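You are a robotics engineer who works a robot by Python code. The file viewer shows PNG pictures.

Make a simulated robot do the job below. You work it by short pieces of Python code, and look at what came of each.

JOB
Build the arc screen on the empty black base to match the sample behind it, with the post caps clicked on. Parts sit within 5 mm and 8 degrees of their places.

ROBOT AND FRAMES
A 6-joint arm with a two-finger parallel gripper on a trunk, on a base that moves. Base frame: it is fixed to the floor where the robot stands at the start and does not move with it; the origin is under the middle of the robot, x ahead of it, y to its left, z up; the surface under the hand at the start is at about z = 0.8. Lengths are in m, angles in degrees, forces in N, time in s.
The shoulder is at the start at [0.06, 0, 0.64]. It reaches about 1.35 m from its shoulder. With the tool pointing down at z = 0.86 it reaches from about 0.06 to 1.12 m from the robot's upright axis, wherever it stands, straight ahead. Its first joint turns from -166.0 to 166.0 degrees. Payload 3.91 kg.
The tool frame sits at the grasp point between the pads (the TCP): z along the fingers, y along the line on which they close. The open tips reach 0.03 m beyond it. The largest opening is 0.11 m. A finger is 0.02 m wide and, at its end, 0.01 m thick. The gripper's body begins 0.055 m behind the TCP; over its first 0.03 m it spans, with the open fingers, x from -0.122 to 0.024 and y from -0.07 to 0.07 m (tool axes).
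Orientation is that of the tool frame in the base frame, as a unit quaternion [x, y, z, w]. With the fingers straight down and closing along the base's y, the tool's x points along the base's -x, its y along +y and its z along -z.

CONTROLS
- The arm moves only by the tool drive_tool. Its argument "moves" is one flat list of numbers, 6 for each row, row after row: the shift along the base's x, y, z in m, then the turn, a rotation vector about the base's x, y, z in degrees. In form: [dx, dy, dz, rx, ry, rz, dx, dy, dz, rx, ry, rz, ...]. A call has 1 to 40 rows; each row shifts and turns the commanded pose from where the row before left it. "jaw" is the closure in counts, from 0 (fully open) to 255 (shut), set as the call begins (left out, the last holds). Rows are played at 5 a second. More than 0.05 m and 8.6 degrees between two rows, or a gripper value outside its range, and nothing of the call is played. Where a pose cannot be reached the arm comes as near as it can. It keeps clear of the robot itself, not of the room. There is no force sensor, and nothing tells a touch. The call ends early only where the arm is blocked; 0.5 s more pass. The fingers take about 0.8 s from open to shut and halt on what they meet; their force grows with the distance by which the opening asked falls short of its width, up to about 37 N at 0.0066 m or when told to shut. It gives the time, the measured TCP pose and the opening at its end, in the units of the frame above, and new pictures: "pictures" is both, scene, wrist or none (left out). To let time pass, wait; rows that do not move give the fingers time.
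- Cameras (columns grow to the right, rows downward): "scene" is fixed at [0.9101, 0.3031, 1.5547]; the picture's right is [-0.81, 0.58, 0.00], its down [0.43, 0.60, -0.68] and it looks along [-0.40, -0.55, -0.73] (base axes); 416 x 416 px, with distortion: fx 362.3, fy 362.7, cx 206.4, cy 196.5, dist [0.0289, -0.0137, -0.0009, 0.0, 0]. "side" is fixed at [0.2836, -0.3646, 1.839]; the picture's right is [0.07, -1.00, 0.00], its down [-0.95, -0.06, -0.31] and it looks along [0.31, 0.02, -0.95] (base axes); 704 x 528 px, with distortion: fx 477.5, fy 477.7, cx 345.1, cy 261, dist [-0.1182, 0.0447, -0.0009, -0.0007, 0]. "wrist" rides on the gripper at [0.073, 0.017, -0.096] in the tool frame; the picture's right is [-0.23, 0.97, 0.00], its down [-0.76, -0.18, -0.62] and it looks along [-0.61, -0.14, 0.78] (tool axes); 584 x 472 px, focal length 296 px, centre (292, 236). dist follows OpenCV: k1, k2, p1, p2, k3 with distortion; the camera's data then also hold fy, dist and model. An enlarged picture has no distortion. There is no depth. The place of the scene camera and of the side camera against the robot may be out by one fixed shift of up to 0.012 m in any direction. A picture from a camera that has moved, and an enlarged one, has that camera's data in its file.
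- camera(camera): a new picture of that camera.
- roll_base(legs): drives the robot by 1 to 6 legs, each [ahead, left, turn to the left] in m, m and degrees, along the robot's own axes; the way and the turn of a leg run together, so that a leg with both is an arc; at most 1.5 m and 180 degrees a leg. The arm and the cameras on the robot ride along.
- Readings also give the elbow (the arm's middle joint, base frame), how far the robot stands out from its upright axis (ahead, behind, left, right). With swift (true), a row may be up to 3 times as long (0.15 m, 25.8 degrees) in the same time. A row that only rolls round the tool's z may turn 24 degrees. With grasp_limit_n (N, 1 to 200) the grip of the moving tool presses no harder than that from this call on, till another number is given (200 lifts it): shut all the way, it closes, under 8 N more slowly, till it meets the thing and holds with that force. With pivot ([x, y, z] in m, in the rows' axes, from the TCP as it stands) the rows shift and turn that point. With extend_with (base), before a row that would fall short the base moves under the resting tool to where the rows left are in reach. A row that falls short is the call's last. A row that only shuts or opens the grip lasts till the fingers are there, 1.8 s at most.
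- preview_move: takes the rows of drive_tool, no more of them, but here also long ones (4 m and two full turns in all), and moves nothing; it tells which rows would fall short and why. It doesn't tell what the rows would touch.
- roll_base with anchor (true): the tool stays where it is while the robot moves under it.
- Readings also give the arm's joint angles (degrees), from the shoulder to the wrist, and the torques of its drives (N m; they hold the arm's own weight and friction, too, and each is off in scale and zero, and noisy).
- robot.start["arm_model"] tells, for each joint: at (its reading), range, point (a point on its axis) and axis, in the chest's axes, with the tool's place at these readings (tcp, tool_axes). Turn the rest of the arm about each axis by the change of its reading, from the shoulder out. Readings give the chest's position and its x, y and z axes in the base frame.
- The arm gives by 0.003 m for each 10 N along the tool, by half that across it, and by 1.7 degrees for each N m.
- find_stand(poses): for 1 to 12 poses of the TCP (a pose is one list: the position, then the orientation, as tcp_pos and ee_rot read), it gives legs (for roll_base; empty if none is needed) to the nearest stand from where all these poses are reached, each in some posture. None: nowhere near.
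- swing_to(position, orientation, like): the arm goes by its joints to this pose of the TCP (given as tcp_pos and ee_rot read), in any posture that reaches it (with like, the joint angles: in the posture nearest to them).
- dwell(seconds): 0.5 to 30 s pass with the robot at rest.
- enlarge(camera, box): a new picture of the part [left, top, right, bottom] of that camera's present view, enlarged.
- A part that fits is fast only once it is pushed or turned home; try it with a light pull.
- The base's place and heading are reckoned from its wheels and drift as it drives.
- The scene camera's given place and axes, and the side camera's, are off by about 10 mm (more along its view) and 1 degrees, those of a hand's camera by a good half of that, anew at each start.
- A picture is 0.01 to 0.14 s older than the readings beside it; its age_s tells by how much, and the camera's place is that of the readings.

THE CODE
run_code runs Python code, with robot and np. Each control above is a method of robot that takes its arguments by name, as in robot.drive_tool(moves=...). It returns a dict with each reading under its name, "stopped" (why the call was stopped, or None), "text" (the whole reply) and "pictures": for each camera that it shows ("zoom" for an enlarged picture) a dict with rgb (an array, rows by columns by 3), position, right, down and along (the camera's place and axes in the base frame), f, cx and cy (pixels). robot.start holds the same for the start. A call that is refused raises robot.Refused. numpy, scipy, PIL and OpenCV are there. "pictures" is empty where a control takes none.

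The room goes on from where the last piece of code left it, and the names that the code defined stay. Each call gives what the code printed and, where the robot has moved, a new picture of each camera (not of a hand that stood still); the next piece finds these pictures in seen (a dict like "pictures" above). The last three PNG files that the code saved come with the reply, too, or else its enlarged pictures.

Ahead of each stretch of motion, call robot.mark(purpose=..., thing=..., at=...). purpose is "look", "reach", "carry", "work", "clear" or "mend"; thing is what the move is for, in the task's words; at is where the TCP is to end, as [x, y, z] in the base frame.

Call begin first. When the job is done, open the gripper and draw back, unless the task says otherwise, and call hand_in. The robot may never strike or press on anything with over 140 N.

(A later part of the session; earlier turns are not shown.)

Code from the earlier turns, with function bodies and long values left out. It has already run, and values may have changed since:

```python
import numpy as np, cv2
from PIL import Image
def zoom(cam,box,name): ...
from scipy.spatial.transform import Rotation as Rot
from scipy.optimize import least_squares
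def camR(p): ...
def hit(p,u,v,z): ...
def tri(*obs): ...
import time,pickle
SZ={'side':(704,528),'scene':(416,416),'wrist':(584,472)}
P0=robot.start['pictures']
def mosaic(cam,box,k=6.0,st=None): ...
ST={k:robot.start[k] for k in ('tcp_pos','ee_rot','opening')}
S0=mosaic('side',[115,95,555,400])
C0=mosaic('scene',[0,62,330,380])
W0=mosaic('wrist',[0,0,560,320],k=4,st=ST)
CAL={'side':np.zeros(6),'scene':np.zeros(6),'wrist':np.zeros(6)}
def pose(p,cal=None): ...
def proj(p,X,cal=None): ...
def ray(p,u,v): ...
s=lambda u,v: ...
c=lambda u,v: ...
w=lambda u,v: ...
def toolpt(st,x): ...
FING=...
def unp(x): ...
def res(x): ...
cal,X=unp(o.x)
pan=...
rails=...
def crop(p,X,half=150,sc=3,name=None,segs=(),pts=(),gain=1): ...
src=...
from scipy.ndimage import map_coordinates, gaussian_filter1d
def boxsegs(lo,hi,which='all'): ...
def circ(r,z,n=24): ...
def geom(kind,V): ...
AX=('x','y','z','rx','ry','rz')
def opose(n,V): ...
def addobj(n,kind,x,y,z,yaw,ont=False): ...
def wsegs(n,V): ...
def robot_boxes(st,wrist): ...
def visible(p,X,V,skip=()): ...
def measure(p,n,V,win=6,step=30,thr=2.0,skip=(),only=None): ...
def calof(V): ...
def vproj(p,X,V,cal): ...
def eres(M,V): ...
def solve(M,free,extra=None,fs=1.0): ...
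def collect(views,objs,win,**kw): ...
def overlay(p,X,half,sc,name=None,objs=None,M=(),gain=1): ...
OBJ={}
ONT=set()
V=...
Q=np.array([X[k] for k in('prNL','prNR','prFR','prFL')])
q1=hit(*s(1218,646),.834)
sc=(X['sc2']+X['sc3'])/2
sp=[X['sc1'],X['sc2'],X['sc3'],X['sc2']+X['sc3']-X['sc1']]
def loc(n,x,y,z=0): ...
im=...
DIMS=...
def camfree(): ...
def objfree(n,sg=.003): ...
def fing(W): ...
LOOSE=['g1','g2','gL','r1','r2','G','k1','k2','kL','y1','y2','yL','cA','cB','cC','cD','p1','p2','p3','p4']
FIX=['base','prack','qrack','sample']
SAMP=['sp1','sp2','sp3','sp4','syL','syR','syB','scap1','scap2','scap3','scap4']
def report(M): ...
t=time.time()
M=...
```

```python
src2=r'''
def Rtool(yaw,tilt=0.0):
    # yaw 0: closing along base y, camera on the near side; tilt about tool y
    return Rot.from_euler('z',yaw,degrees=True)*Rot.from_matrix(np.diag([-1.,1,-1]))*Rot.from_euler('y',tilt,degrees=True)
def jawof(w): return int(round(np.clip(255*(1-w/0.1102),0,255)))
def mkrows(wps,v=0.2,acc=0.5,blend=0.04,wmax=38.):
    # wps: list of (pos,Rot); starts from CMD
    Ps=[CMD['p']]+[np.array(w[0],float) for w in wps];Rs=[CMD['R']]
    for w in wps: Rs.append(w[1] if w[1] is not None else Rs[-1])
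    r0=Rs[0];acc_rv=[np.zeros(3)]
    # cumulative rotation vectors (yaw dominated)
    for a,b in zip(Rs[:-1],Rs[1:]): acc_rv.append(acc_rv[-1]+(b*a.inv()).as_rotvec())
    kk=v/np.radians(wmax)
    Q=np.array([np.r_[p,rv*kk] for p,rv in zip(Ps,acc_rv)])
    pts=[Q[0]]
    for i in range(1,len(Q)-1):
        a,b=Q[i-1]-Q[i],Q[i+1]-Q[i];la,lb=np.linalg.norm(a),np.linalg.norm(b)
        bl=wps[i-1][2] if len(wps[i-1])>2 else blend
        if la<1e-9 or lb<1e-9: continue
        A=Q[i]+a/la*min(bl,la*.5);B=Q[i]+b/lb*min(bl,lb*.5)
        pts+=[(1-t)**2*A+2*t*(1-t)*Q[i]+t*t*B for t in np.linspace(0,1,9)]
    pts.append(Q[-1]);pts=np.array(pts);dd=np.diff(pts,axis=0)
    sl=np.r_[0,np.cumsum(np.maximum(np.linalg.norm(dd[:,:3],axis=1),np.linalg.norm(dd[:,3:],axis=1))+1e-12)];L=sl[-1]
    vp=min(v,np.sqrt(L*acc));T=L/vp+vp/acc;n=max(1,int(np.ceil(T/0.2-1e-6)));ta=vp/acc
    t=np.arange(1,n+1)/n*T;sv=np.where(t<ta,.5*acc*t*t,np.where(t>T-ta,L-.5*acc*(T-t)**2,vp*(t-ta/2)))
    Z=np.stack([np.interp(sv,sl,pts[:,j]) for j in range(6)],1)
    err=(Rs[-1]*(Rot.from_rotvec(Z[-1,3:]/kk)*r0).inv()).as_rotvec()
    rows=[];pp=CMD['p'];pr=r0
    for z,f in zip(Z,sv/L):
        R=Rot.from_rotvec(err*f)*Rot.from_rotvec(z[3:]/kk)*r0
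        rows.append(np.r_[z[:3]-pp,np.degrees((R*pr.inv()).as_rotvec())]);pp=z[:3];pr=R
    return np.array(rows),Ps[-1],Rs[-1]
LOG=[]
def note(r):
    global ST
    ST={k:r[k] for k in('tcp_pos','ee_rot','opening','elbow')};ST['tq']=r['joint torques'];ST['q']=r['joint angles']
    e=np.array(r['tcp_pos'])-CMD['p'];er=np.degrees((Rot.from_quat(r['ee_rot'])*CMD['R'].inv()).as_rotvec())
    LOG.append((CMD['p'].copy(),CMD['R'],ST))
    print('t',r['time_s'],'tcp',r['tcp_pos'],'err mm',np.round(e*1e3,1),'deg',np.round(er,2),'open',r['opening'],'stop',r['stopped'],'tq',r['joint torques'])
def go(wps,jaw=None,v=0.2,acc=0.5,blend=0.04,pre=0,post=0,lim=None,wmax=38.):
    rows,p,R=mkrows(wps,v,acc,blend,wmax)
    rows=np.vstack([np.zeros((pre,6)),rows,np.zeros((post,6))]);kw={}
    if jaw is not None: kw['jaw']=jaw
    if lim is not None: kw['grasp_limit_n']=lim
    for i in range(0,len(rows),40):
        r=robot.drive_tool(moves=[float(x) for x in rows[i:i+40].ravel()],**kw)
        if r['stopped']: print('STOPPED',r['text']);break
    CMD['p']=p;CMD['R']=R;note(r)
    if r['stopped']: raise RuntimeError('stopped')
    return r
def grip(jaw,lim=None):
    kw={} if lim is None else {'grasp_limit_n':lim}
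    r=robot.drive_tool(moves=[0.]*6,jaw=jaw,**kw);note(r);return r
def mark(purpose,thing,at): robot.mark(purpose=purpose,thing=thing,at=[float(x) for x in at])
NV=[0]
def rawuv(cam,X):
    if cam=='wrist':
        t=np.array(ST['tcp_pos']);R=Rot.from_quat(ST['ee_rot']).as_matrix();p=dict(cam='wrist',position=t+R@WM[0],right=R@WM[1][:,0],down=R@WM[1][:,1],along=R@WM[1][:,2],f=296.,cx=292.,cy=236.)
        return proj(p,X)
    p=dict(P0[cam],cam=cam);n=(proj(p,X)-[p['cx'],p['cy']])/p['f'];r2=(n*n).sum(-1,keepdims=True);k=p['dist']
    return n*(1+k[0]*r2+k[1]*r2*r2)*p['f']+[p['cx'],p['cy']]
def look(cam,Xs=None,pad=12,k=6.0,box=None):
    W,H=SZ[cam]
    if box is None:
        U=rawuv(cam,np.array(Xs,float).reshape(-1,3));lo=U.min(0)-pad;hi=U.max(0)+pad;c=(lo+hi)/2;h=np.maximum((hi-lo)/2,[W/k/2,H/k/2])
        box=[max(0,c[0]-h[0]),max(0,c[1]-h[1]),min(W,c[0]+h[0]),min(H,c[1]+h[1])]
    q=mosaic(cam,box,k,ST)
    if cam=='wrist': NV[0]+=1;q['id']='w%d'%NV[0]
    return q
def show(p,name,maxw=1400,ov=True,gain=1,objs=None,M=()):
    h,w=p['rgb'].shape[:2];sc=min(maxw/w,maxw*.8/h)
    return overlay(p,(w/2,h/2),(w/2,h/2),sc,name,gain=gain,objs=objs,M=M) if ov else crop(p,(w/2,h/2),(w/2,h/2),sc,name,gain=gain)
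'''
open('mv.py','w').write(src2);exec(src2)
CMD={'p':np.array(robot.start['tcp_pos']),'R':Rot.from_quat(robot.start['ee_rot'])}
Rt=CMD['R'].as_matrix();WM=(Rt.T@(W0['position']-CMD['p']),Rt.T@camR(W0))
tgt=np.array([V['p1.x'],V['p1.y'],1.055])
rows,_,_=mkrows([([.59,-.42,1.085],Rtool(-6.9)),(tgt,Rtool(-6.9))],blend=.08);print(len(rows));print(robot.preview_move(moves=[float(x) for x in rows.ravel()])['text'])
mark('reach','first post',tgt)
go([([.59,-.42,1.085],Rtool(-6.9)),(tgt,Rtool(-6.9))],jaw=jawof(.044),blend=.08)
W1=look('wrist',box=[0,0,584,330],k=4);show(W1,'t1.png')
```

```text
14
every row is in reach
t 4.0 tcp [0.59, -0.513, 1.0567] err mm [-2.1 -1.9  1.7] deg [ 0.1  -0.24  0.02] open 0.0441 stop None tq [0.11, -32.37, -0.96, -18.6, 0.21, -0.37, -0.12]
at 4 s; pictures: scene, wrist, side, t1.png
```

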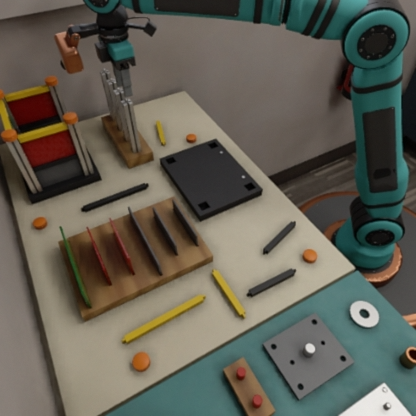

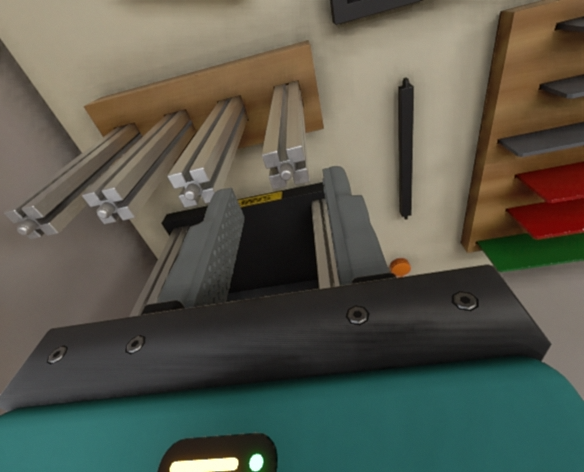

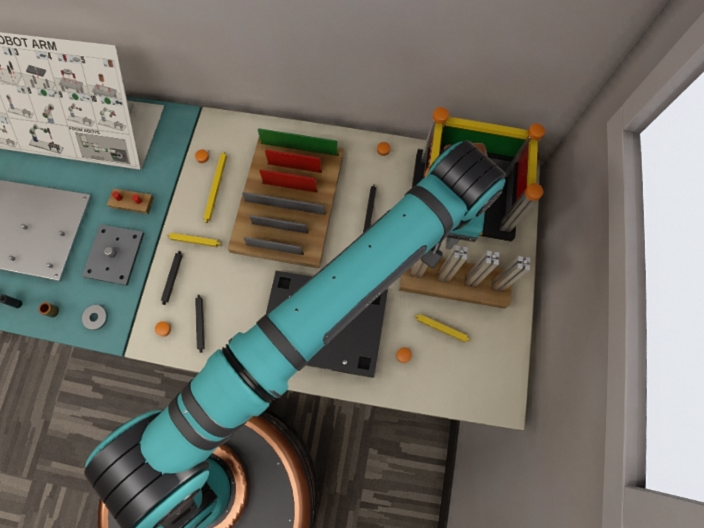

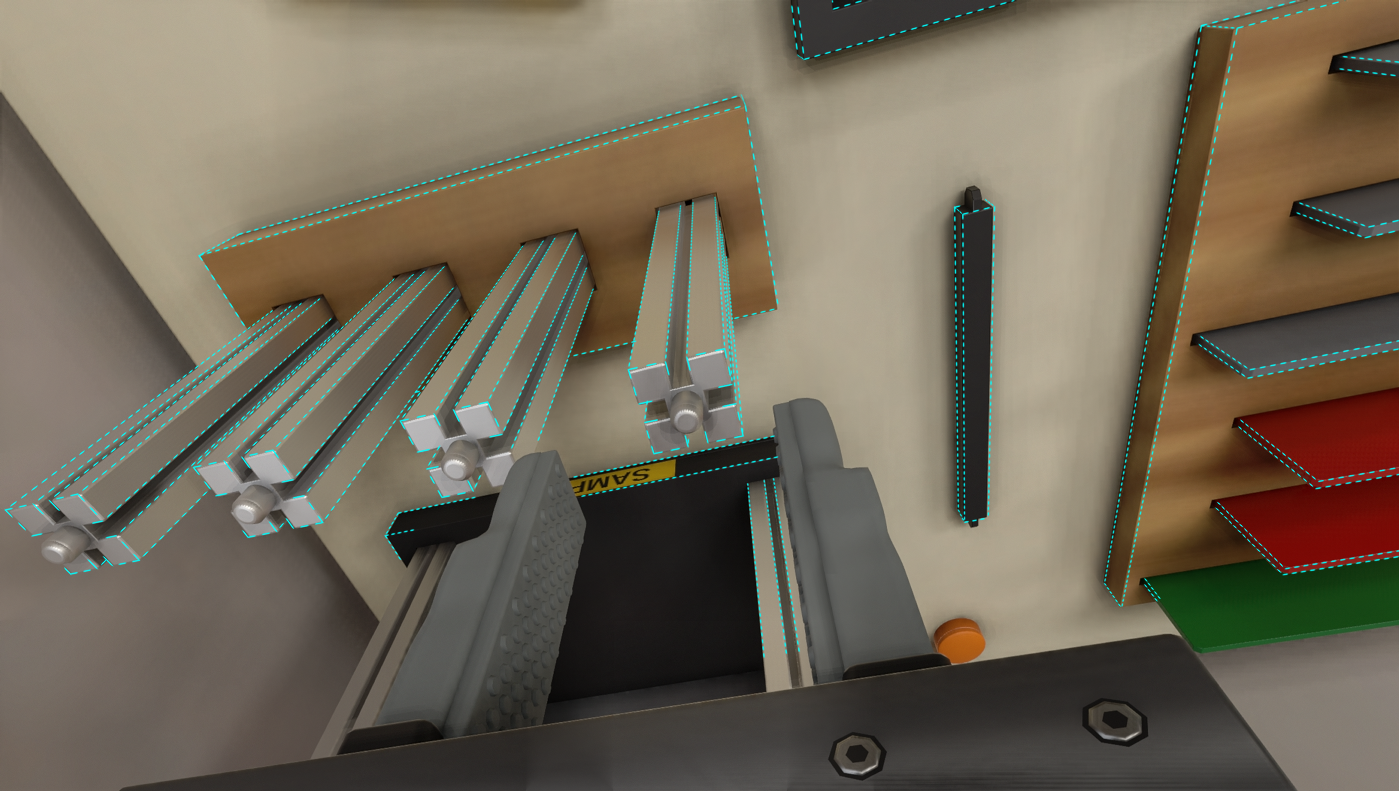

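```python
r=robot.camera(camera='wrist');print(r['text']);print({k:v for k,v in r.items() if k not in('pictures','text')}, r['pictures']['wrist']['position'],W1['position'], np.array(ST['tcp_pos'])+Rot.from_quat(ST['ee_rot']).apply(WM[0]))
C1=look('scene',box=[85,10,275,225])
S1=look('side',box=[135,140,255,230])
show(C1,'t1.png')
pickle.dump((W1,C1,S1),open('m1.pkl','wb'))
```

```text
taken
{'stopped': None, 'taken': ''} [ 0.5205 -0.4878  1.1508] [ 0.5205 -0.4878  1.1508] [ 0.5194 -0.4881  1.1526]
at 4 s; pictures: t1.png
```

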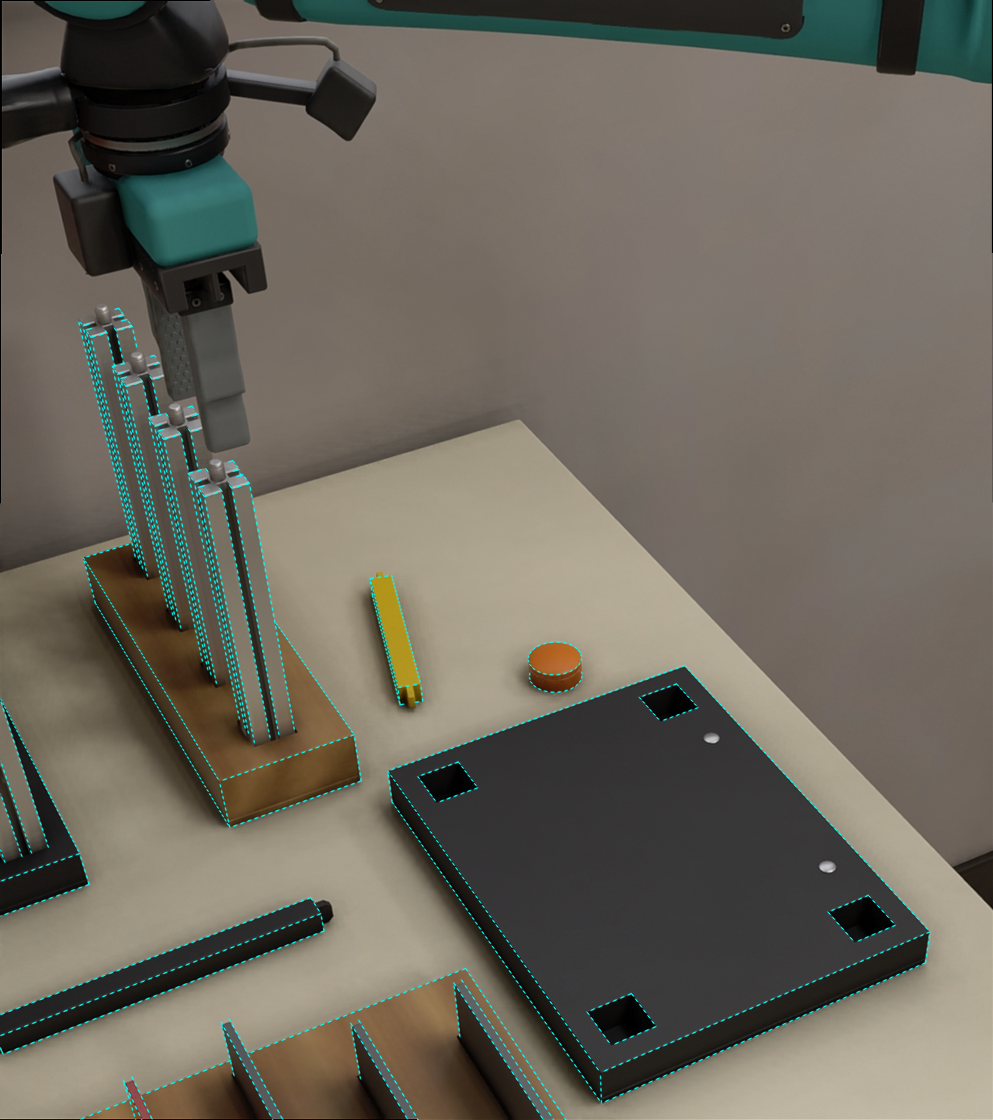

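```python
r=robot.dwell(seconds=0.5);note(r);print(r['text'])
r=robot.camera(camera='wrist');p=r['pictures']['wrist'];print(p['position'],np.array(ST['tcp_pos'])+Rot.from_quat(ST['ee_rot']).apply(WM[0]))
print(np.degrees(Rot.from_matrix(camR(p)@(Rot.from_quat(ST['ee_rot']).as_matrix()@WM[1]).T).as_rotvec()),WM)
print(seen['wrist']['position'], LOG[0][2])
```

```text
t 4.5 tcp [0.5912, -0.5115, 1.0556] err mm [-0.9 -0.4  0.6] deg [ 0.1  -0.24  0.02] open 0.0441 stop None tq [-0.06, -33.54, -0.84, -18.35, 0.19, -0.12, -0.13]
time_s: 4.5
tcp_pos: [0.5912, -0.5115, 1.0556]
ee_rot: [0.06, 0.998, 0.001, 0.002]
opening: 0.0441
joint angles: [44.1, 13.9, 0.0, 74.7, 0.3, 91.1, -37.2]
joint torques: [-0.06, -33.54, -0.84, -18.35, 0.19, -0.12, -0.13]
elbow: [0.1938, -0.1301, 1.2038]
robot x, y, heading: [-0.0019, 0.0025, 0.1]
stands out: [0.716, 0.305, 0.305, 0.595]
chest position: [0.0618, -0.0012, 0.6377]
chest axes: [[1.0, 0.0, -0.0033], [0.0, 1.0, 0.0023], [0.0033, -0.0023, 1.0]]
[ 0.5212 -0.4859  1.1509] [ 0.5206 -0.4866  1.1515]
[-0.0279  0.1272  0.0479] (array([ 0.0727,  0.0165, -0.0962]), array([[-0.2276, -0.7607, -0.6078],
       [ 0.9737, -0.1785, -0.1413],
       [-0.001 , -0.624 ,  0.7814]]))
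[ 0.5205 -0.4878  1.1508] {'tcp_pos': [0.59, -0.513, 1.0567], 'ee_rot': [0.06, 0.998, 0.001, 0.002], 'opening': 0.0441, 'elbow': [0.1937, -0.1308, 1.2044], 'tq': [0.11, -32.37, -0.96, -18.6, 0.21, -0.37, -0.12], 'q': [44.1, 13.8, 0.0, 74.7, 0.3, 91.2, -37.3]}
at 5 s; pictures: scene, wrist, side
```

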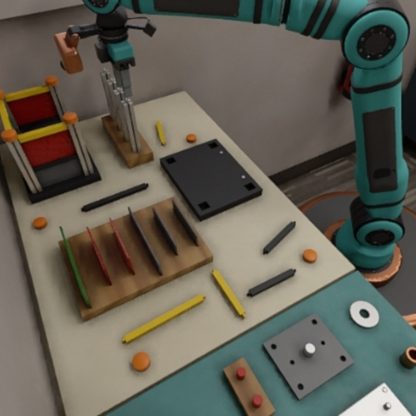

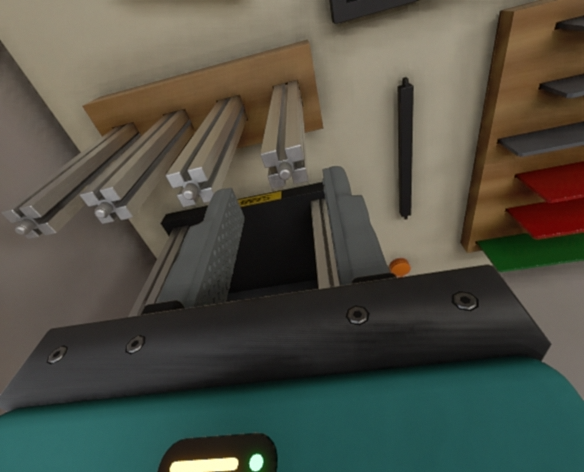

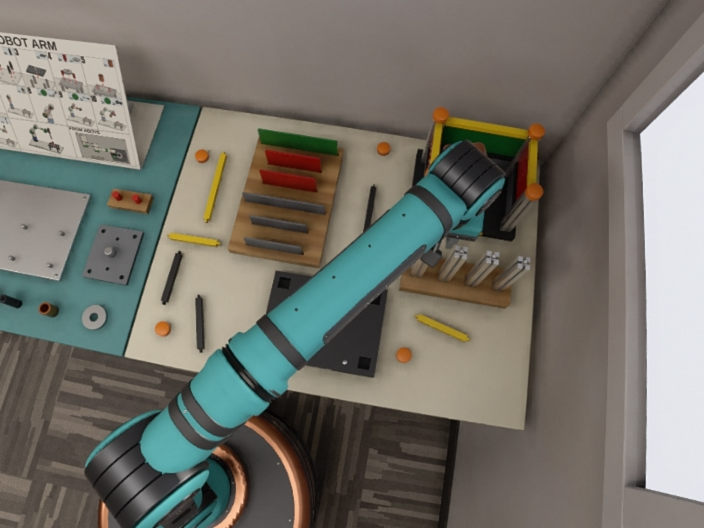

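```python
print(seen['wrist']['position'])
pa=robot.enlarge(camera='wrist',box=[240,120,337,198])['pictures']['zoom']
r=robot.dwell(seconds=0.5);note(r)
pb=robot.enlarge(camera='wrist',box=[240,120,337,198])['pictures']['zoom']
print(pa['position'],pb['position'],pa['along'],pb['along'],np.array(ST['tcp_pos'])+Rot.from_quat(ST['ee_rot']).apply(WM[0]))
g=lambda p:cv2.cvtColor(p['rgb'],cv2.COLOR_RGB2GRAY).astype(np.float32)[:400,:400]
print(cv2.phaseCorrelate(g(pa),g(pb)))
```

```text
[ 0.5212 -0.4859  1.1509]
t 5.0 tcp [0.5912, -0.5115, 1.0556] err mm [-0.9 -0.4  0.6] deg [ 0.22 -0.24  0.02] open 0.0441 stop None tq [-0.12, -33.2, -0.88, -18.72, 0.18, -0.31, -0.12]
[ 0.5212 -0.4859  1.1509] [ 0.5212 -0.4859  1.1509] [ 0.5882 -0.2116 -0.7806] [ 0.5882 -0.2116 -0.7806] [ 0.5206 -0.4868  1.1516]
((0.021082486109321508, 0.2067528720255325), 0.9662333724975586)
at 5 s; pictures: scene, wrist, side, 143_zoom.png, 145_zoom.png
```

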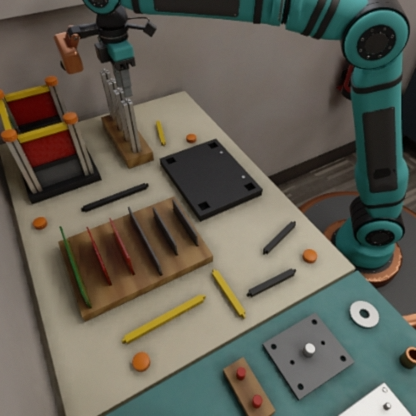

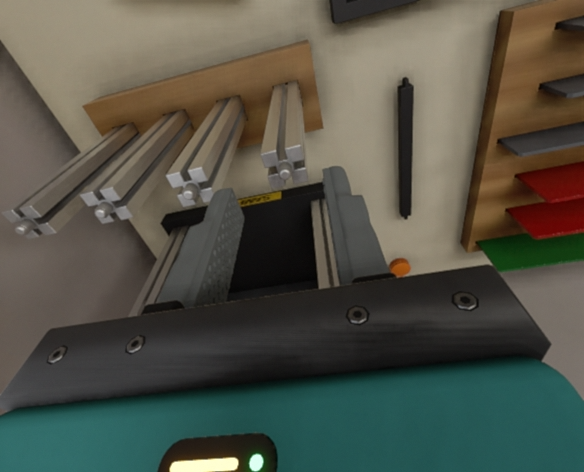

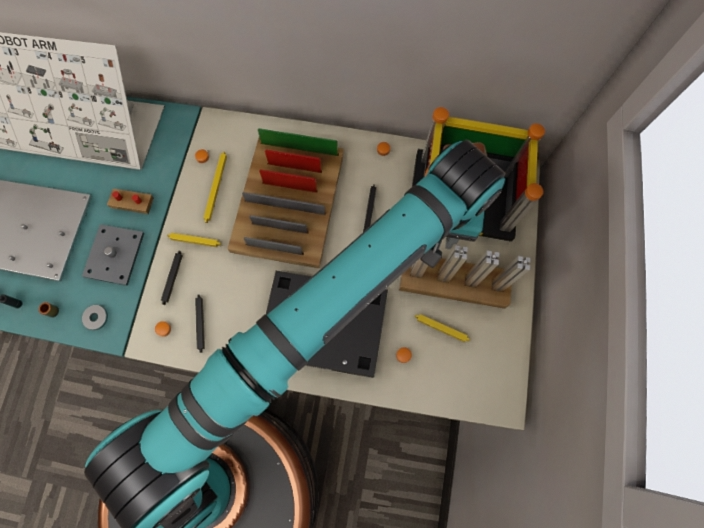

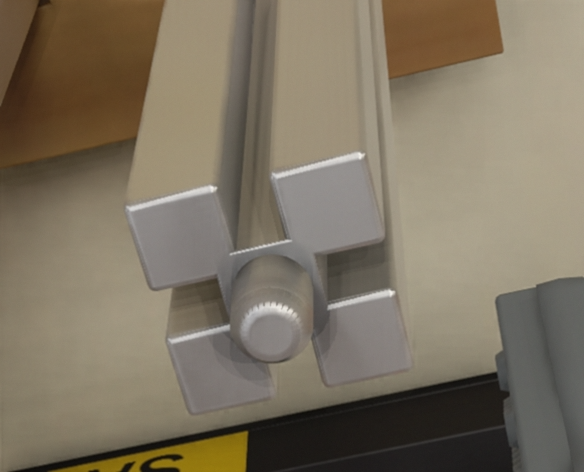

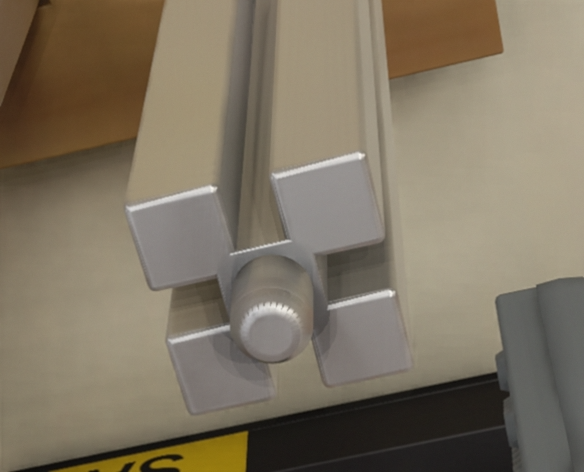

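```python
src3=r'''
def solve(M,free,extra=None,fs=1.0,iters=8):
    ks=list(free);mu=np.array([free[k][0] if isinstance(free[k],tuple) else V[k] for k in ks]);sg=np.array([free[k][1] if isinstance(free[k],tuple) else free[k] for k in ks])
    ns=np.r_[0,np.cumsum([len(m) for _,_,m in M])];dep={}
    for k in ks:
        if '.' in k:
            a=k.split('.')[0];dep[k]=[i for i,(p,n,m) in enumerate(M) if a in(n,p['cam'],p.get('id'))]
        else:
            W=dict(V);W[k]+=1e-4;ch={n for n in {n for _,n,_ in M} if not np.array_equal(wsegs(n,W),wsegs(n,V))};dep[k]=[i for i,(p,n,m) in enumerate(M) if n in ch]
    for it in range(iters):
        R0=eres(M,V);r=np.concatenate(R0);J=np.zeros((len(r),len(ks)));e0=np.array(extra(V)) if extra else np.zeros(0);Je=np.zeros((len(e0),len(ks)))
        for j,k in enumerate(ks):
            W=dict(V);W[k]+=1e-6
            for i,ri in zip(dep[k],eres([M[i] for i in dep[k]],W)): J[ns[i]:ns[i+1],j]=(ri-R0[i])/1e-6
            if extra: Je[:,j]=(np.array(extra(W))-e0)/1e-6
        x=np.array([V[k] for k in ks]);dx=np.zeros(len(ks))
        for _ in range(15):
            rr=(r+J@dx)/fs;w=1/(1+rr*rr/(1 if _>3 or it else 9))/fs**2
            H=J.T@(J*w[:,None])+Je.T@Je+np.diag(1/sg**2);g=J.T@(w*r)+Je.T@e0+(x-mu)/sg**2;dx=-np.linalg.solve(H,g)
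        V.update(zip(ks,map(float,x+dx)));CAL.update(calof(V))
        if abs(dx).max()<3e-5: break
    return dict(zip(ks,np.sqrt(np.diag(np.linalg.inv(H)))))
def viewfree(p,st=.0004,sr=.001):
    f={}
    for i in range(6): V.setdefault(p['id']+'.%d'%i,0.);f[p['id']+'.%d'%i]=(0.,sr if i<3 else st)
    return f
def pose(p,cal=None,W=None):
    d=(cal or CAL)[p['cam']];R=camR(p);o=np.array(p['position'],float)+R@d[3:];R=R@Rot.from_rotvec(d[:3]).as_matrix()
    W=W or V;k=p.get('id')
    if k is not None and k+'.0' in W:
        d=np.array([W[k+'.'+str(i)] for i in range(6)]);c=np.array(p['st']['tcp_pos']);Q=Rot.from_rotvec(d[:3]).as_matrix();o=c+Q@(o-c)+d[3:];R=Q@R
    return o,R
def vproj(p,X,W,cal):
    o,R=pose(p,cal,W);Y=(X-o)@R;return np.stack([p['f']*Y[...,0]/Y[...,2]+p['cx'],p['f']*Y[...,1]/Y[...,2]+p['cy']],-1)
'''
open('sol.py','w').write(src3);exec(src3)
W1=look('wrist',box=[0,0,584,300],k=4);W0['id']='w0'
V['core']=.0095
t=time.time()
for win in (7,4):
    objs=FIX+LOOSE+SAMP
    M=collect([S0,C0,W0,W1,C1,S1],objs,win)
    free=camfree();free['zt']=(.8,.003);free.update(viewfree(W0));free.update(viewfree(W1))
    for k in DIMS+['core']: free[k]=.002
    for n in objs: free.update(objfree(n))
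    sd=solve(M,free,fing,iters=3);print(time.time()-t)
report(M);print({k:round(V[k],4) for k in DIMS+['zt','core']})
for k in CAL: print(k,np.degrees(CAL[k][:3]),CAL[k][3:],[round(sd[k+'.%d'%i],4) for i in range(6)])
for k in('w0',W1['id']): print(k,np.array([V[k+'.%d'%i] for i in range(6)]))
```

```text
7.767330169677734
15.058934450149536
base [ 0.471  -0.3156  0.    ] [ 0.    0.   -6.47] side:86/0.31 scene:50/0.16 w0:36/0.10 w2:6/0.51 scene:95/0.23
prack [ 0.7571 -0.2105  0.    ] [ 0.    0.   -6.84] side:72/0.27 scene:67/0.19 w0:60/0.30 w2:30/0.13 scene:12/0.29 side:7/0.17
qrack [ 0.5821 -0.5995  0.    ] [ 0.    0.   -6.52] side:50/0.13 scene:35/0.13 w0:8/0.15 w2:46/0.15 scene:35/0.22
sample [ 0.7977 -0.624   0.    ] [ 0.    0.   -6.49] side:60/0.16 scene:41/0.20 w0:20/0.17 w2:17/0.41 scene:11/0.14
g1 [ 0.6281 -0.195   0.8642] [-0.09  0.   83.2 ] side:22/0.17 scene:19/0.15 w0:30/0.06 w2:4/0.16 scene:11/0.13
g2 [ 0.6796 -0.2013  0.8642] [-0.03  0.   83.2 ] side:23/0.09 scene:19/0.16 w0:24/0.06 w2:7/0.10 scene:8/0.14 side:1/0.06
gL [ 0.7312 -0.2074  0.8643] [-0.41  0.   83.18] side:29/0.10 scene:27/0.20 w0:20/0.22 w2:12/0.12 scene:8/0.23 side:5/0.20
r1 [ 0.7827 -0.2136  0.8843] [-0.2   0.   83.16] side:24/0.21 scene:23/0.56 w0:29/0.46 w2:14/0.41 scene:3/0.75
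r2 [ 0.8344 -0.2198  0.8842] [-0.14  0.   83.23] side:26/0.19 scene:23/0.08 w0:20/0.36 w2:18/0.49
G [ 0.8861 -0.226   0.8839] [ 0.07  0.   83.13] side:34/0.20 scene:33/0.29
k1 [ 0.4533 -0.0468  0.    ] [ 0.    0.   10.55] side:32/0.36 scene:26/0.23
k2 [0.5515 0.0329 0.    ] [ 0.    0.   -7.62] side:32/0.09 scene:32/0.11 w0:29/0.17
kL [ 0.7166 -0.3997  0.    ] [ 0.   0.  -6.2] side:44/0.22 scene:40/0.11 w0:25/0.44 w2:47/0.24 scene:36/0.11
y1 [ 0.6441 -0.0033  0.    ] [ 0.    0.   84.13] side:32/0.22 scene:32/0.31 w0:38/0.15
y2 [ 0.4766 -0.5717  0.    ] [ 0.    0.   68.38] side:35/0.06 scene:17/0.33
yL [ 0.7822 -0.0326  0.    ] [ 0.    0.   -4.78] side:24/0.19 scene:47/0.11 w0:38/0.32 side:43/0.21
cA [0.4349 0.0332 0.    ] [0. 0. 0.] side:36/0.30 scene:36/0.33
cB [0.8625 0.0138 0.    ] [0. 0. 0.] side:27/0.13 scene:37/0.24 w0:37/0.19 side:37/0.15
cC [ 0.9094 -0.4291  0.    ] [0. 0. 0.] side:37/0.13 scene:38/0.16
cD [ 0.4135 -0.4905  0.    ] [0. 0. 0.] side:36/0.24 scene:15/0.26
p1 [ 0.5925 -0.5105  0.994 ] [ 0.05 -0.02 -6.78] side:46/0.25 scene:68/0.14 w2:63/0.57 scene:69/0.20
p2 [ 0.5857 -0.57    0.9939] [ 0.01 -0.05 -6.93] side:49/0.19 scene:47/0.15 w2:76/0.59 scene:43/0.28
p3 [ 0.5789 -0.6295  0.994 ] [-0.   -0.06 -6.81] side:53/0.21 scene:47/0.21 w2:95/0.35 scene:43/0.36
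p4 [ 0.5721 -0.6891  0.9939] [-0.01 -0.06 -6.92] side:56/0.29 scene:44/0.28 w2:80/0.33 scene:43/0.35
sp1 [ 0.7397 -0.5169  0.9924] [ 0.03  0.08 -6.28] side:37/0.23 scene:51/0.33 w0:49/0.19 w2:27/0.39 scene:8/0.35
sp2 [ 0.8787 -0.5326  0.9924] [-0.01  0.06 -5.49] side:32/0.24 scene:50/0.50
sp3 [ 0.717  -0.7154  0.9932] [-0.    0.06 -6.97] side:51/0.12 scene:26/0.32
sp4 [ 0.8557 -0.7304  0.993 ] [-0.07  0.01 -4.53] side:21/0.32 scene:18/0.34
syL [ 0.8092 -0.5246  0.9784] [ 0.    0.   -6.39] side:26/0.37 scene:29/0.40
syR [ 0.7865 -0.7231  0.9785] [ 0.    0.   -6.41] side:26/0.14 scene:26/0.38
syB [ 0.8672 -0.6308  0.9785] [ 0.    0.   83.54] side:44/0.25 scene:15/0.06
scap1 [ 0.7396 -0.5169  0.994 ] [0. 0. 0.] side:36/0.19 scene:24/0.19
scap2 [ 0.8784 -0.5325  0.994 ] [0. 0. 0.] side:36/0.20 scene:27/0.25
scap3 [ 0.717  -0.7154  0.994 ] [0. 0. 0.] side:37/0.24 scene:18/0.26
scap4 [ 0.8559 -0.731   0.994 ] [0. 0. 0.] side:36/0.19 scene:3/0.04
{'bLx': 0.1896, 'bLy': 0.2496, 'bH': 0.023, 'sock': 0.0248, 'sa': 0.0699, 'sb': 0.0999, 'prackX': 0.2995, 'prackY': 0.2093, 'prackH': 0.0243, 'qrackX': 0.0793, 'qrackY': 0.2394, 'qrackH': 0.0341, 'pw': 0.0235, 'slot': 0.0052, 'panLS': 0.1276, 'panLL': 0.1875, 'pt': 0.0039, 'railLS': 0.1121, 'railLL': 0.1722, 'rw': 0.0136, 'rh': 0.013, 'cr': 0.0159, 'ch': 0.0131, 'zt': 0.8003, 'core': 0.0095}
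side [-0.1052  0.3158  0.1659] [0.0047 0.0045 0.0133] [np.float64(0.0003), np.float64(0.0005), np.float64(0.0009), np.float64(0.0007), np.float64(0.0005), np.float64(0.001)]
scene [ 0.1701 -0.5574  0.2517] [0.0004 0.0085 0.046 ] [np.float64(0.0003), np.float64(0.0007), np.float64(0.0007), np.float64(0.0008), np.float64(0.0006), np.float64(0.001)]
wrist [-0.3723  0.0635 -0.3976] [ 0.0051 -0.0002 -0.0064] [np.float64(0.0008), np.float64(0.001), np.float64(0.0011), np.float64(0.0005), np.float64(0.0005), np.float64(0.0006)]
w0 [-0.0006  0.      0.     -0.      0.0001 -0.0002]
w2 [ 0.0004 -0.0001  0.     -0.0001 -0.0002  0.0002]
at 5 s; pictures: 159_zoom.png, 160_zoom.png, 161_zoom.png
```

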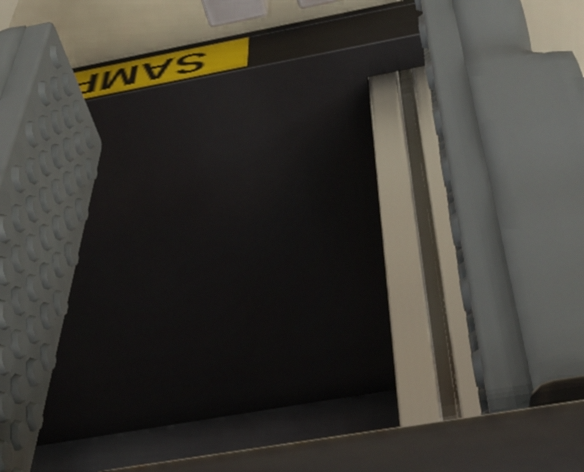

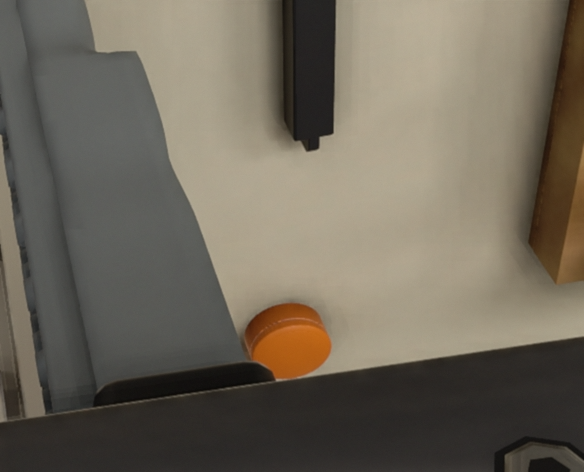

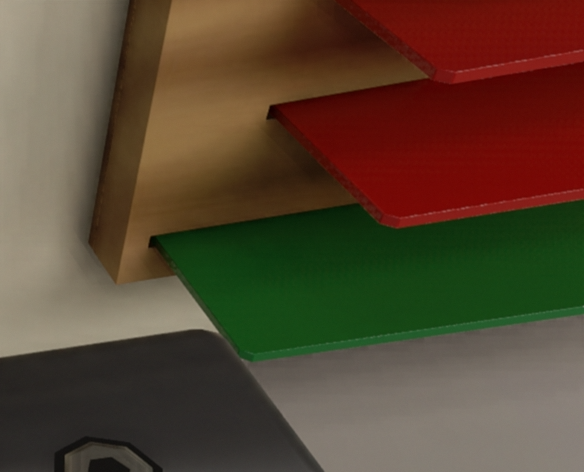

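```python
def toolpose(p):
    R=camR(p)@WM[1].T;t=np.array(p['position'])-R@WM[0];k=p.get('id')
    if k and k+'.0' in V:
        d=np.array([V[k+'.'+str(i)] for i in range(6)]);c=np.array(p['st']['tcp_pos']);Q=Rot.from_rotvec(d[:3]).as_matrix();t=c+Q@(t-c)+d[3:];R=Q@R
    return t,Rot.from_matrix(R)
def terr(p):
    t,R=toolpose(p);return t-CMD['p'],np.degrees((R*CMD['R'].inv()).as_rotvec())
e,er=terr(W1);print(e,er)
tgt=np.array([V['p1.x'],V['p1.y'],.979])-e*[1,1,0]
mark('reach','first post',tgt)
go([(tgt,Rot.from_rotvec(-np.radians(er)*[1,1,0])*Rtool(-6.85))],v=.12,acc=.3,post=1)
grip(255)
W2=look('wrist',box=[150,20,400,330],k=4);show(W2,'t1.png',1000)
print(terr(W2))
```

```text
[-0.0006  0.0001  0.0001] [ 0.1034 -0.115   0.066 ]
t 6.9 tcp [0.5924, -0.5123, 0.9811] err mm [-0.7 -1.8  2.1] deg [ 0.    0.12 -0.15] open 0.0441 stop None tq [0.5, -32.96, -0.69, -18.77, 0.21, -0.18, -0.22]
t 7.4 tcp [0.5926, -0.5121, 0.9815] err mm [-0.5 -1.6  2.5] deg [ 0.12  0.23 -0.15] open 0.0236 stop None tq [-0.05, -33.23, -0.55, -19.6, 0.11, -0.25, -0.07]
(array([-0.0009, -0.0004,  0.0013]), array([-0.0272,  0.2691,  0.01  ]))
at 7 s; pictures: scene, wrist, side, t1.png
```

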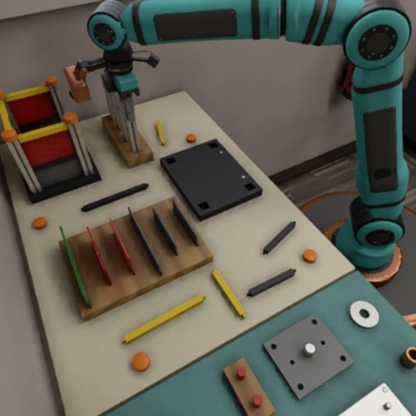

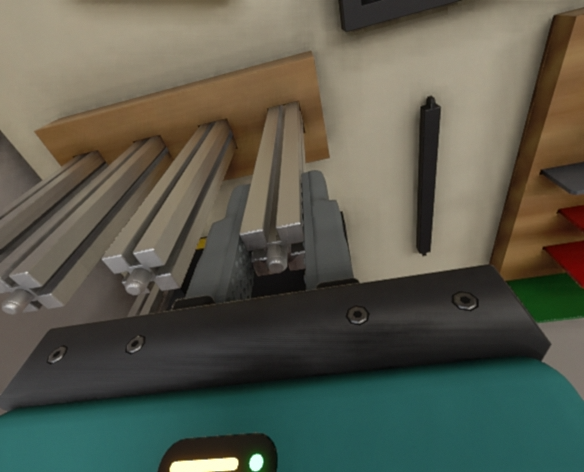

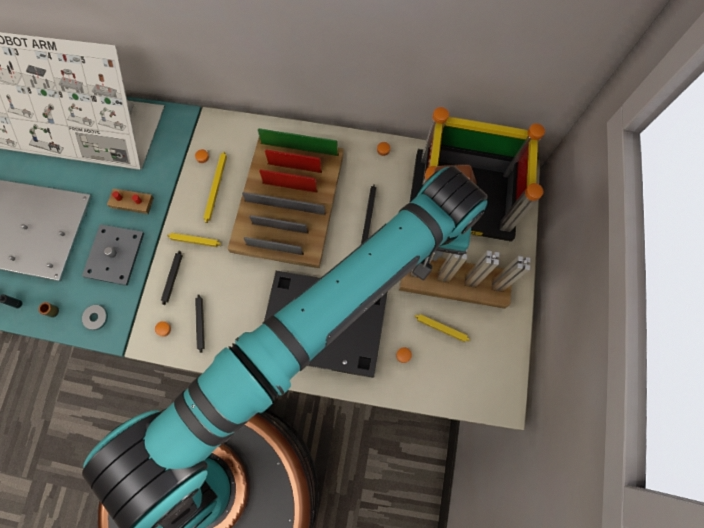

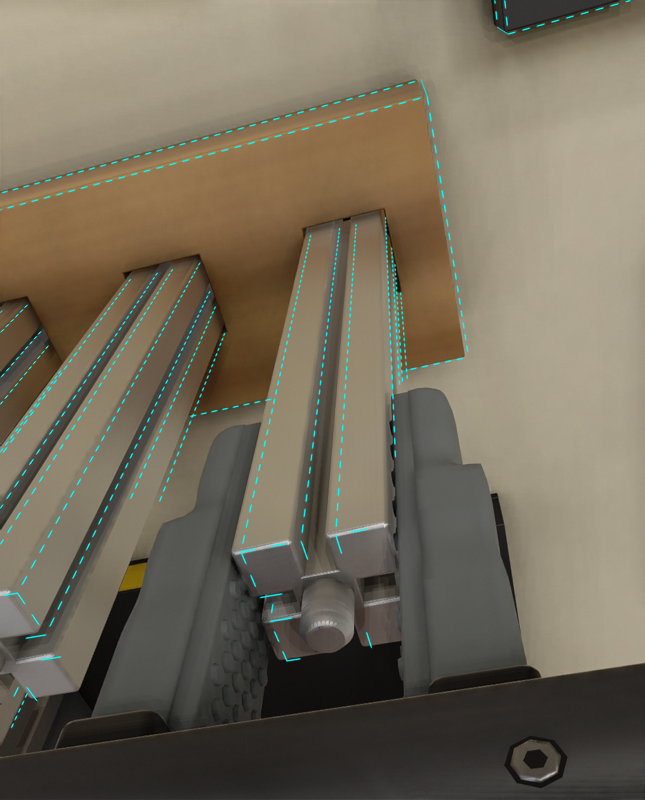

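```python
def localize(p,objs,wins=(14,8,4),st=.001,sr=.002,verbose=True):
    free=viewfree(p,st,sr)
    for win in wins:
        M=collect([p],objs,win);sd=solve(M,free,iters=3,fs=max(1,win/5))
    r=np.concatenate(eres(M,V))
    if verbose: print(p['id'],'n',len(r),'med',np.median(abs(r)).round(2),'d',np.round([V[p['id']+'.%d'%i]*(57.3 if i<3 else 1e3) for i in range(6)],2),'sd',np.round([sd[p['id']+'.%d'%i]*(57.3 if i<3 else 1e3) for i in range(6)],2))
    return M
def fitobj(n,views,free,wins=(14,8,4),skip=(),verbose=True):
    fr={n+'.'+a:(V[n+'.'+a],sg) for a,sg in free.items()}
    for win in wins:
        M=collect(views,[n],win,skip=skip);sd=solve(M,fr,iters=3,fs=max(1,win/5))
    if verbose: report(M);print('  sd',{k.split('.')[1]:round(float(v*(57.3 if '.r' in k else 1e3)),2) for k,v in sd.items()})
    return M
def inhand(n,p):
    t,R=toolpose(p);to,Ro=opose(n,V);return R.inv().apply(to-t),R.inv()*Rot.from_matrix(Ro)
def setpose(n,t,R):
    Rm=R.as_matrix();yaw=np.arctan2(Rm[1,0]-Rm[0,1],Rm[0,0]+Rm[1,1]);rv=(Rot.from_rotvec([0,0,-yaw])*R).as_rotvec();ONT.discard(n)
    for a,v in zip(AX,(*t,rv[0],rv[1],yaw+rv[2])): V[n+'.'+a]=float(v)
def carry(n,p,H):
    t,R=toolpose(p);setpose(n,t+R.apply(H[0]),R*H[1])
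M=localize(W2,['qrack','base'],wins=(14,8));M=localize(W2,['qrack','base','p2','p3'],wins=(10,6,4))
FULL=dict(x=.002,y=.002,z=.002,rx=.01,ry=.01,rz=.02)
M=fitobj('p1',[W2],FULL)
print(terr(W2));H=inhand('p1',W2);print(H[0],(Rtool(0)*H[1]).as_rotvec(degrees=True))
show(W2,'t1.png',1000,M=M);
```

```text
w3 n 31 med 0.17 d [ 0.02 -0.03  0.02  0.62  0.98 -0.34] sd [0.11 0.1  0.07 0.31 0.29 0.75]
w3 n 106 med 0.42 d [-0.06 -0.01 -0.01  0.59  1.21  0.38] sd [0.07 0.04 0.04 0.13 0.19 0.18]
p1 [ 0.5925 -0.5106  0.9944] [-0.02  0.1  -6.57] w3:69/0.28
  sd {'x': 0.25, 'y': 0.16, 'z': 0.37, 'rx': 0.07, 'ry': 0.17, 'rz': 0.2}
(array([-0.0003,  0.0008,  0.0017]), array([-0.0856,  0.2556,  0.0029]))
[ 0.0002 -0.0009 -0.0136] [ 0.2073 -0.2459  0.2765]
at 7 s; pictures: t1.png
```

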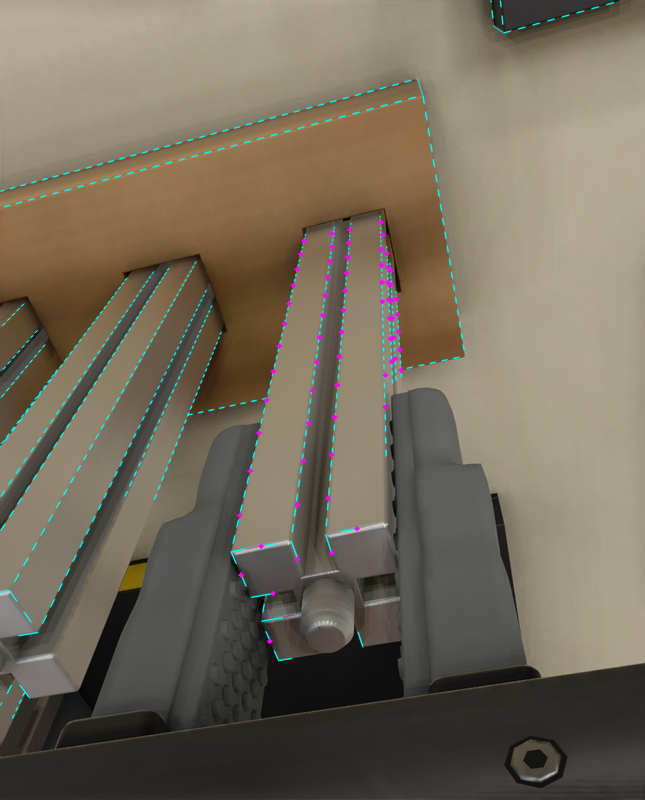

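```python
V['pL']=.19
SOCK={'FL':(1,1),'NL':(-1,1),'NR':(-1,-1),'FR':(1,-1)}
def sock(k,z): q=loc('base',SOCK[k][0]*V['sa'],SOCK[k][1]*V['sb']);return np.array([q[0],q[1],z])
def Rz(a): return Rot.from_rotvec([0,0,a])
def toolfor(t,R,H):
    Rt=R*H[1].inv();return t-Rt.apply(H[0]),Rt
tp,tR=toolfor(sock('FL',1.022),Rz(V['base.rz']),H)
up=CMD['p']+[0,0,.062]
mark('carry','first post to the far left socket',tp)
go([(up,None,.022),(np.r_[tp[:2],up[2]-.005],tR,.03),(tp,tR)],v=.18,acc=.35,post=3)
W3=look('wrist',box=[130,0,450,300],k=4)
carry('p1',W3,H)
C3=look('scene',[sock('FL',.82),sock('FL',1.03)],pad=15)
M=localize(W3,['base','prack','g1','g2'])
show(W3,'t1.png',1100,M=M);show(C3,'t2.png',1000);
```

```text
t 10.7 tcp [0.5531, -0.225, 1.0099] err mm [ 1.2 -1.6  1.5] deg [ 0.2   0.07 -0.25] open 0.0236 stop None tq [-0.15, -18.34, -0.86, -19.4, 0.15, -0.26, -0.21]
w4 n 71 med 0.11 d [ 0.01  0.   -0.07 -0.18 -0.56  0.33] sd [0.08 0.07 0.03 0.26 0.28 0.26]
at 11 s; pictures: scene, wrist, side, t1.png, t2.png
```

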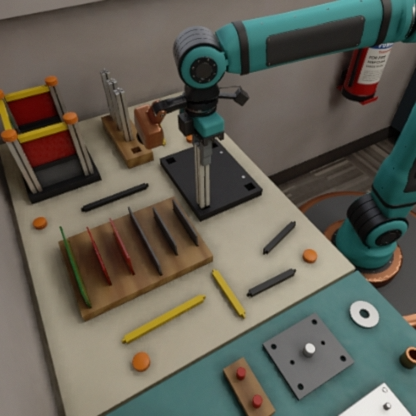

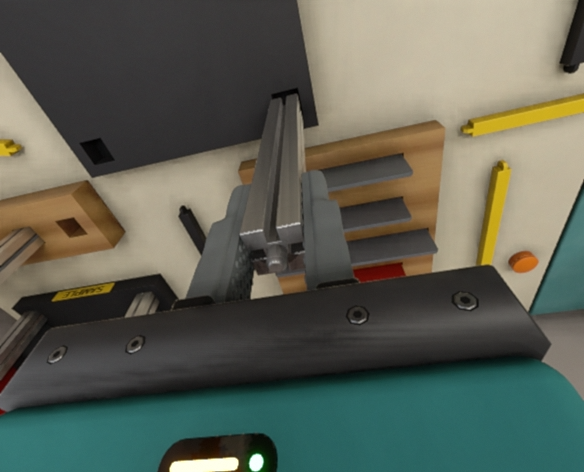

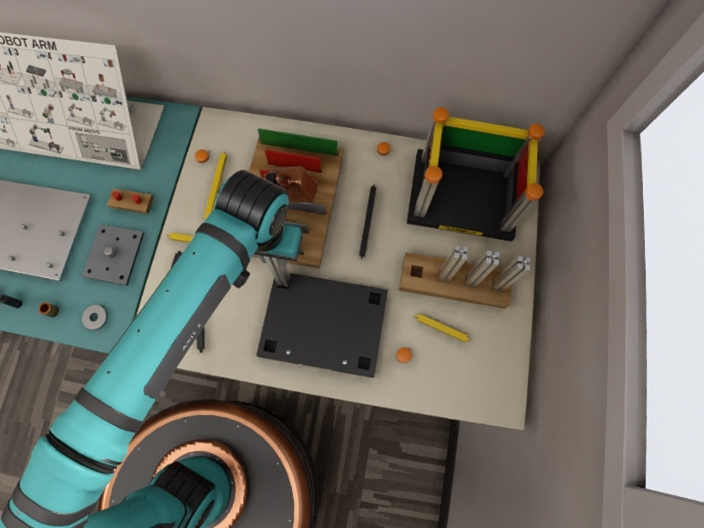

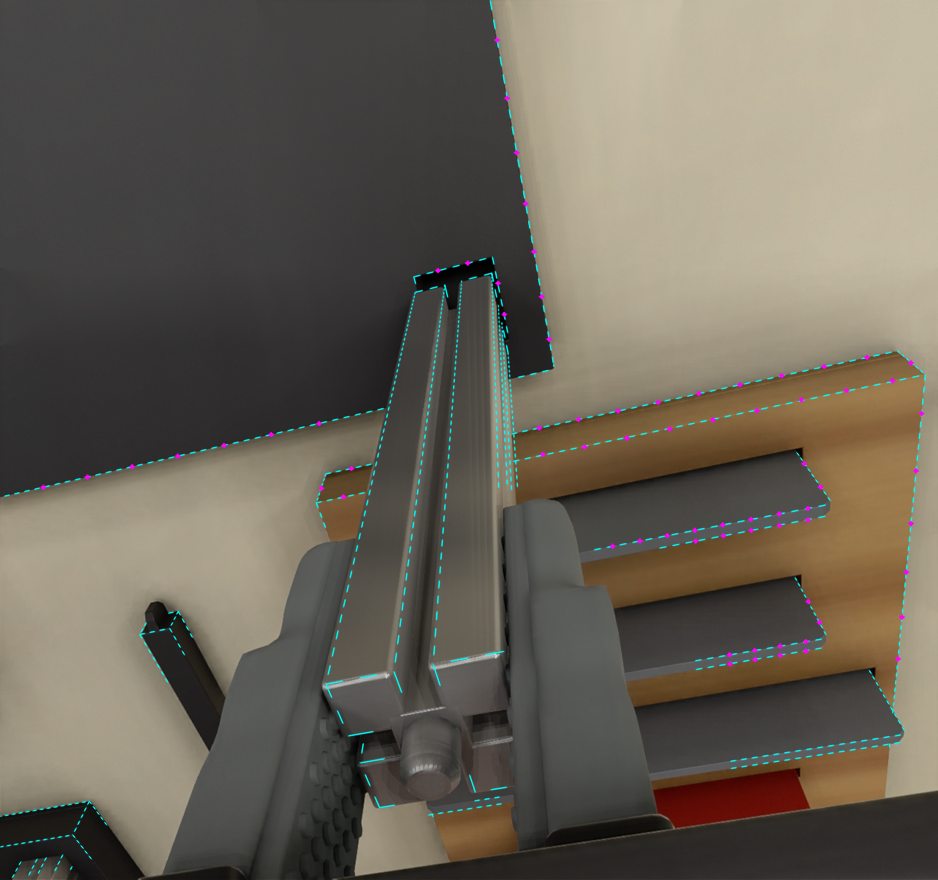

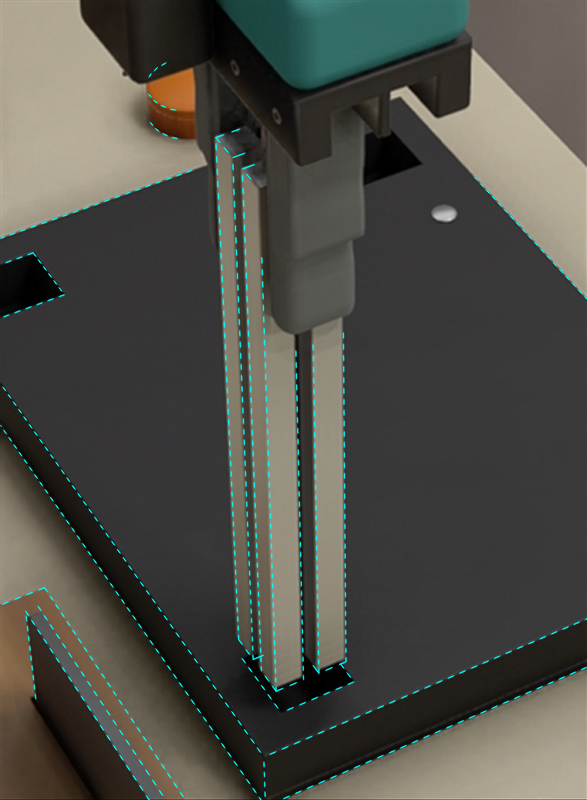

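```python
S3=look('side',[sock('FL',.82),sock('FL',.92)],pad=15)
carry('p1',W3,H)
def foot(n): return loc(n,0,0,-V['pL'])
def inbase(X):
    t,R=opose('base',V);return (X-t)@R
print('pred',(foot('p1')-sock('FL',.824))*1e3)
fr={'p1.'+a:(V['p1.'+a],sg) for a,sg in FULL.items()};fr['pL']=.003
for win in(7,4):
    M=collect([W3,C3,S3],['p1'],win);sd=solve(M,fr)
report(M);print(V['pL'],(foot('p1')-sock('FL',.824))*1e3, terr(W3))
H=inhand('p1',W3);print(H[0],(Rtool(0)*H[1]).as_rotvec(degrees=True))
F=foot('p1')
Image.fromarray(np.hstack([overlay(p,F,h,480/2/h,M=M,gain=1.6) for p,h in((W3,80),(C3,60),(S3,60))])).save('t1.png')
```

```text
pred [ 1.4292 -0.911   9.044 ]
p1 [ 0.5536 -0.2253  1.0228] [ 0.    0.07 -6.13] w4:85/0.47 scene:70/0.11 side:14/0.31
0.18949253879674186 [ 1.6673 -1.1341  9.2873] (array([ 0.0017, -0.0011,  0.001 ]), array([ 0.0634,  0.0791, -0.056 ]))
[-0.     -0.0009 -0.0134] [ 0.153  -0.2654  0.6774]
at 11 s; pictures: t1.png
```

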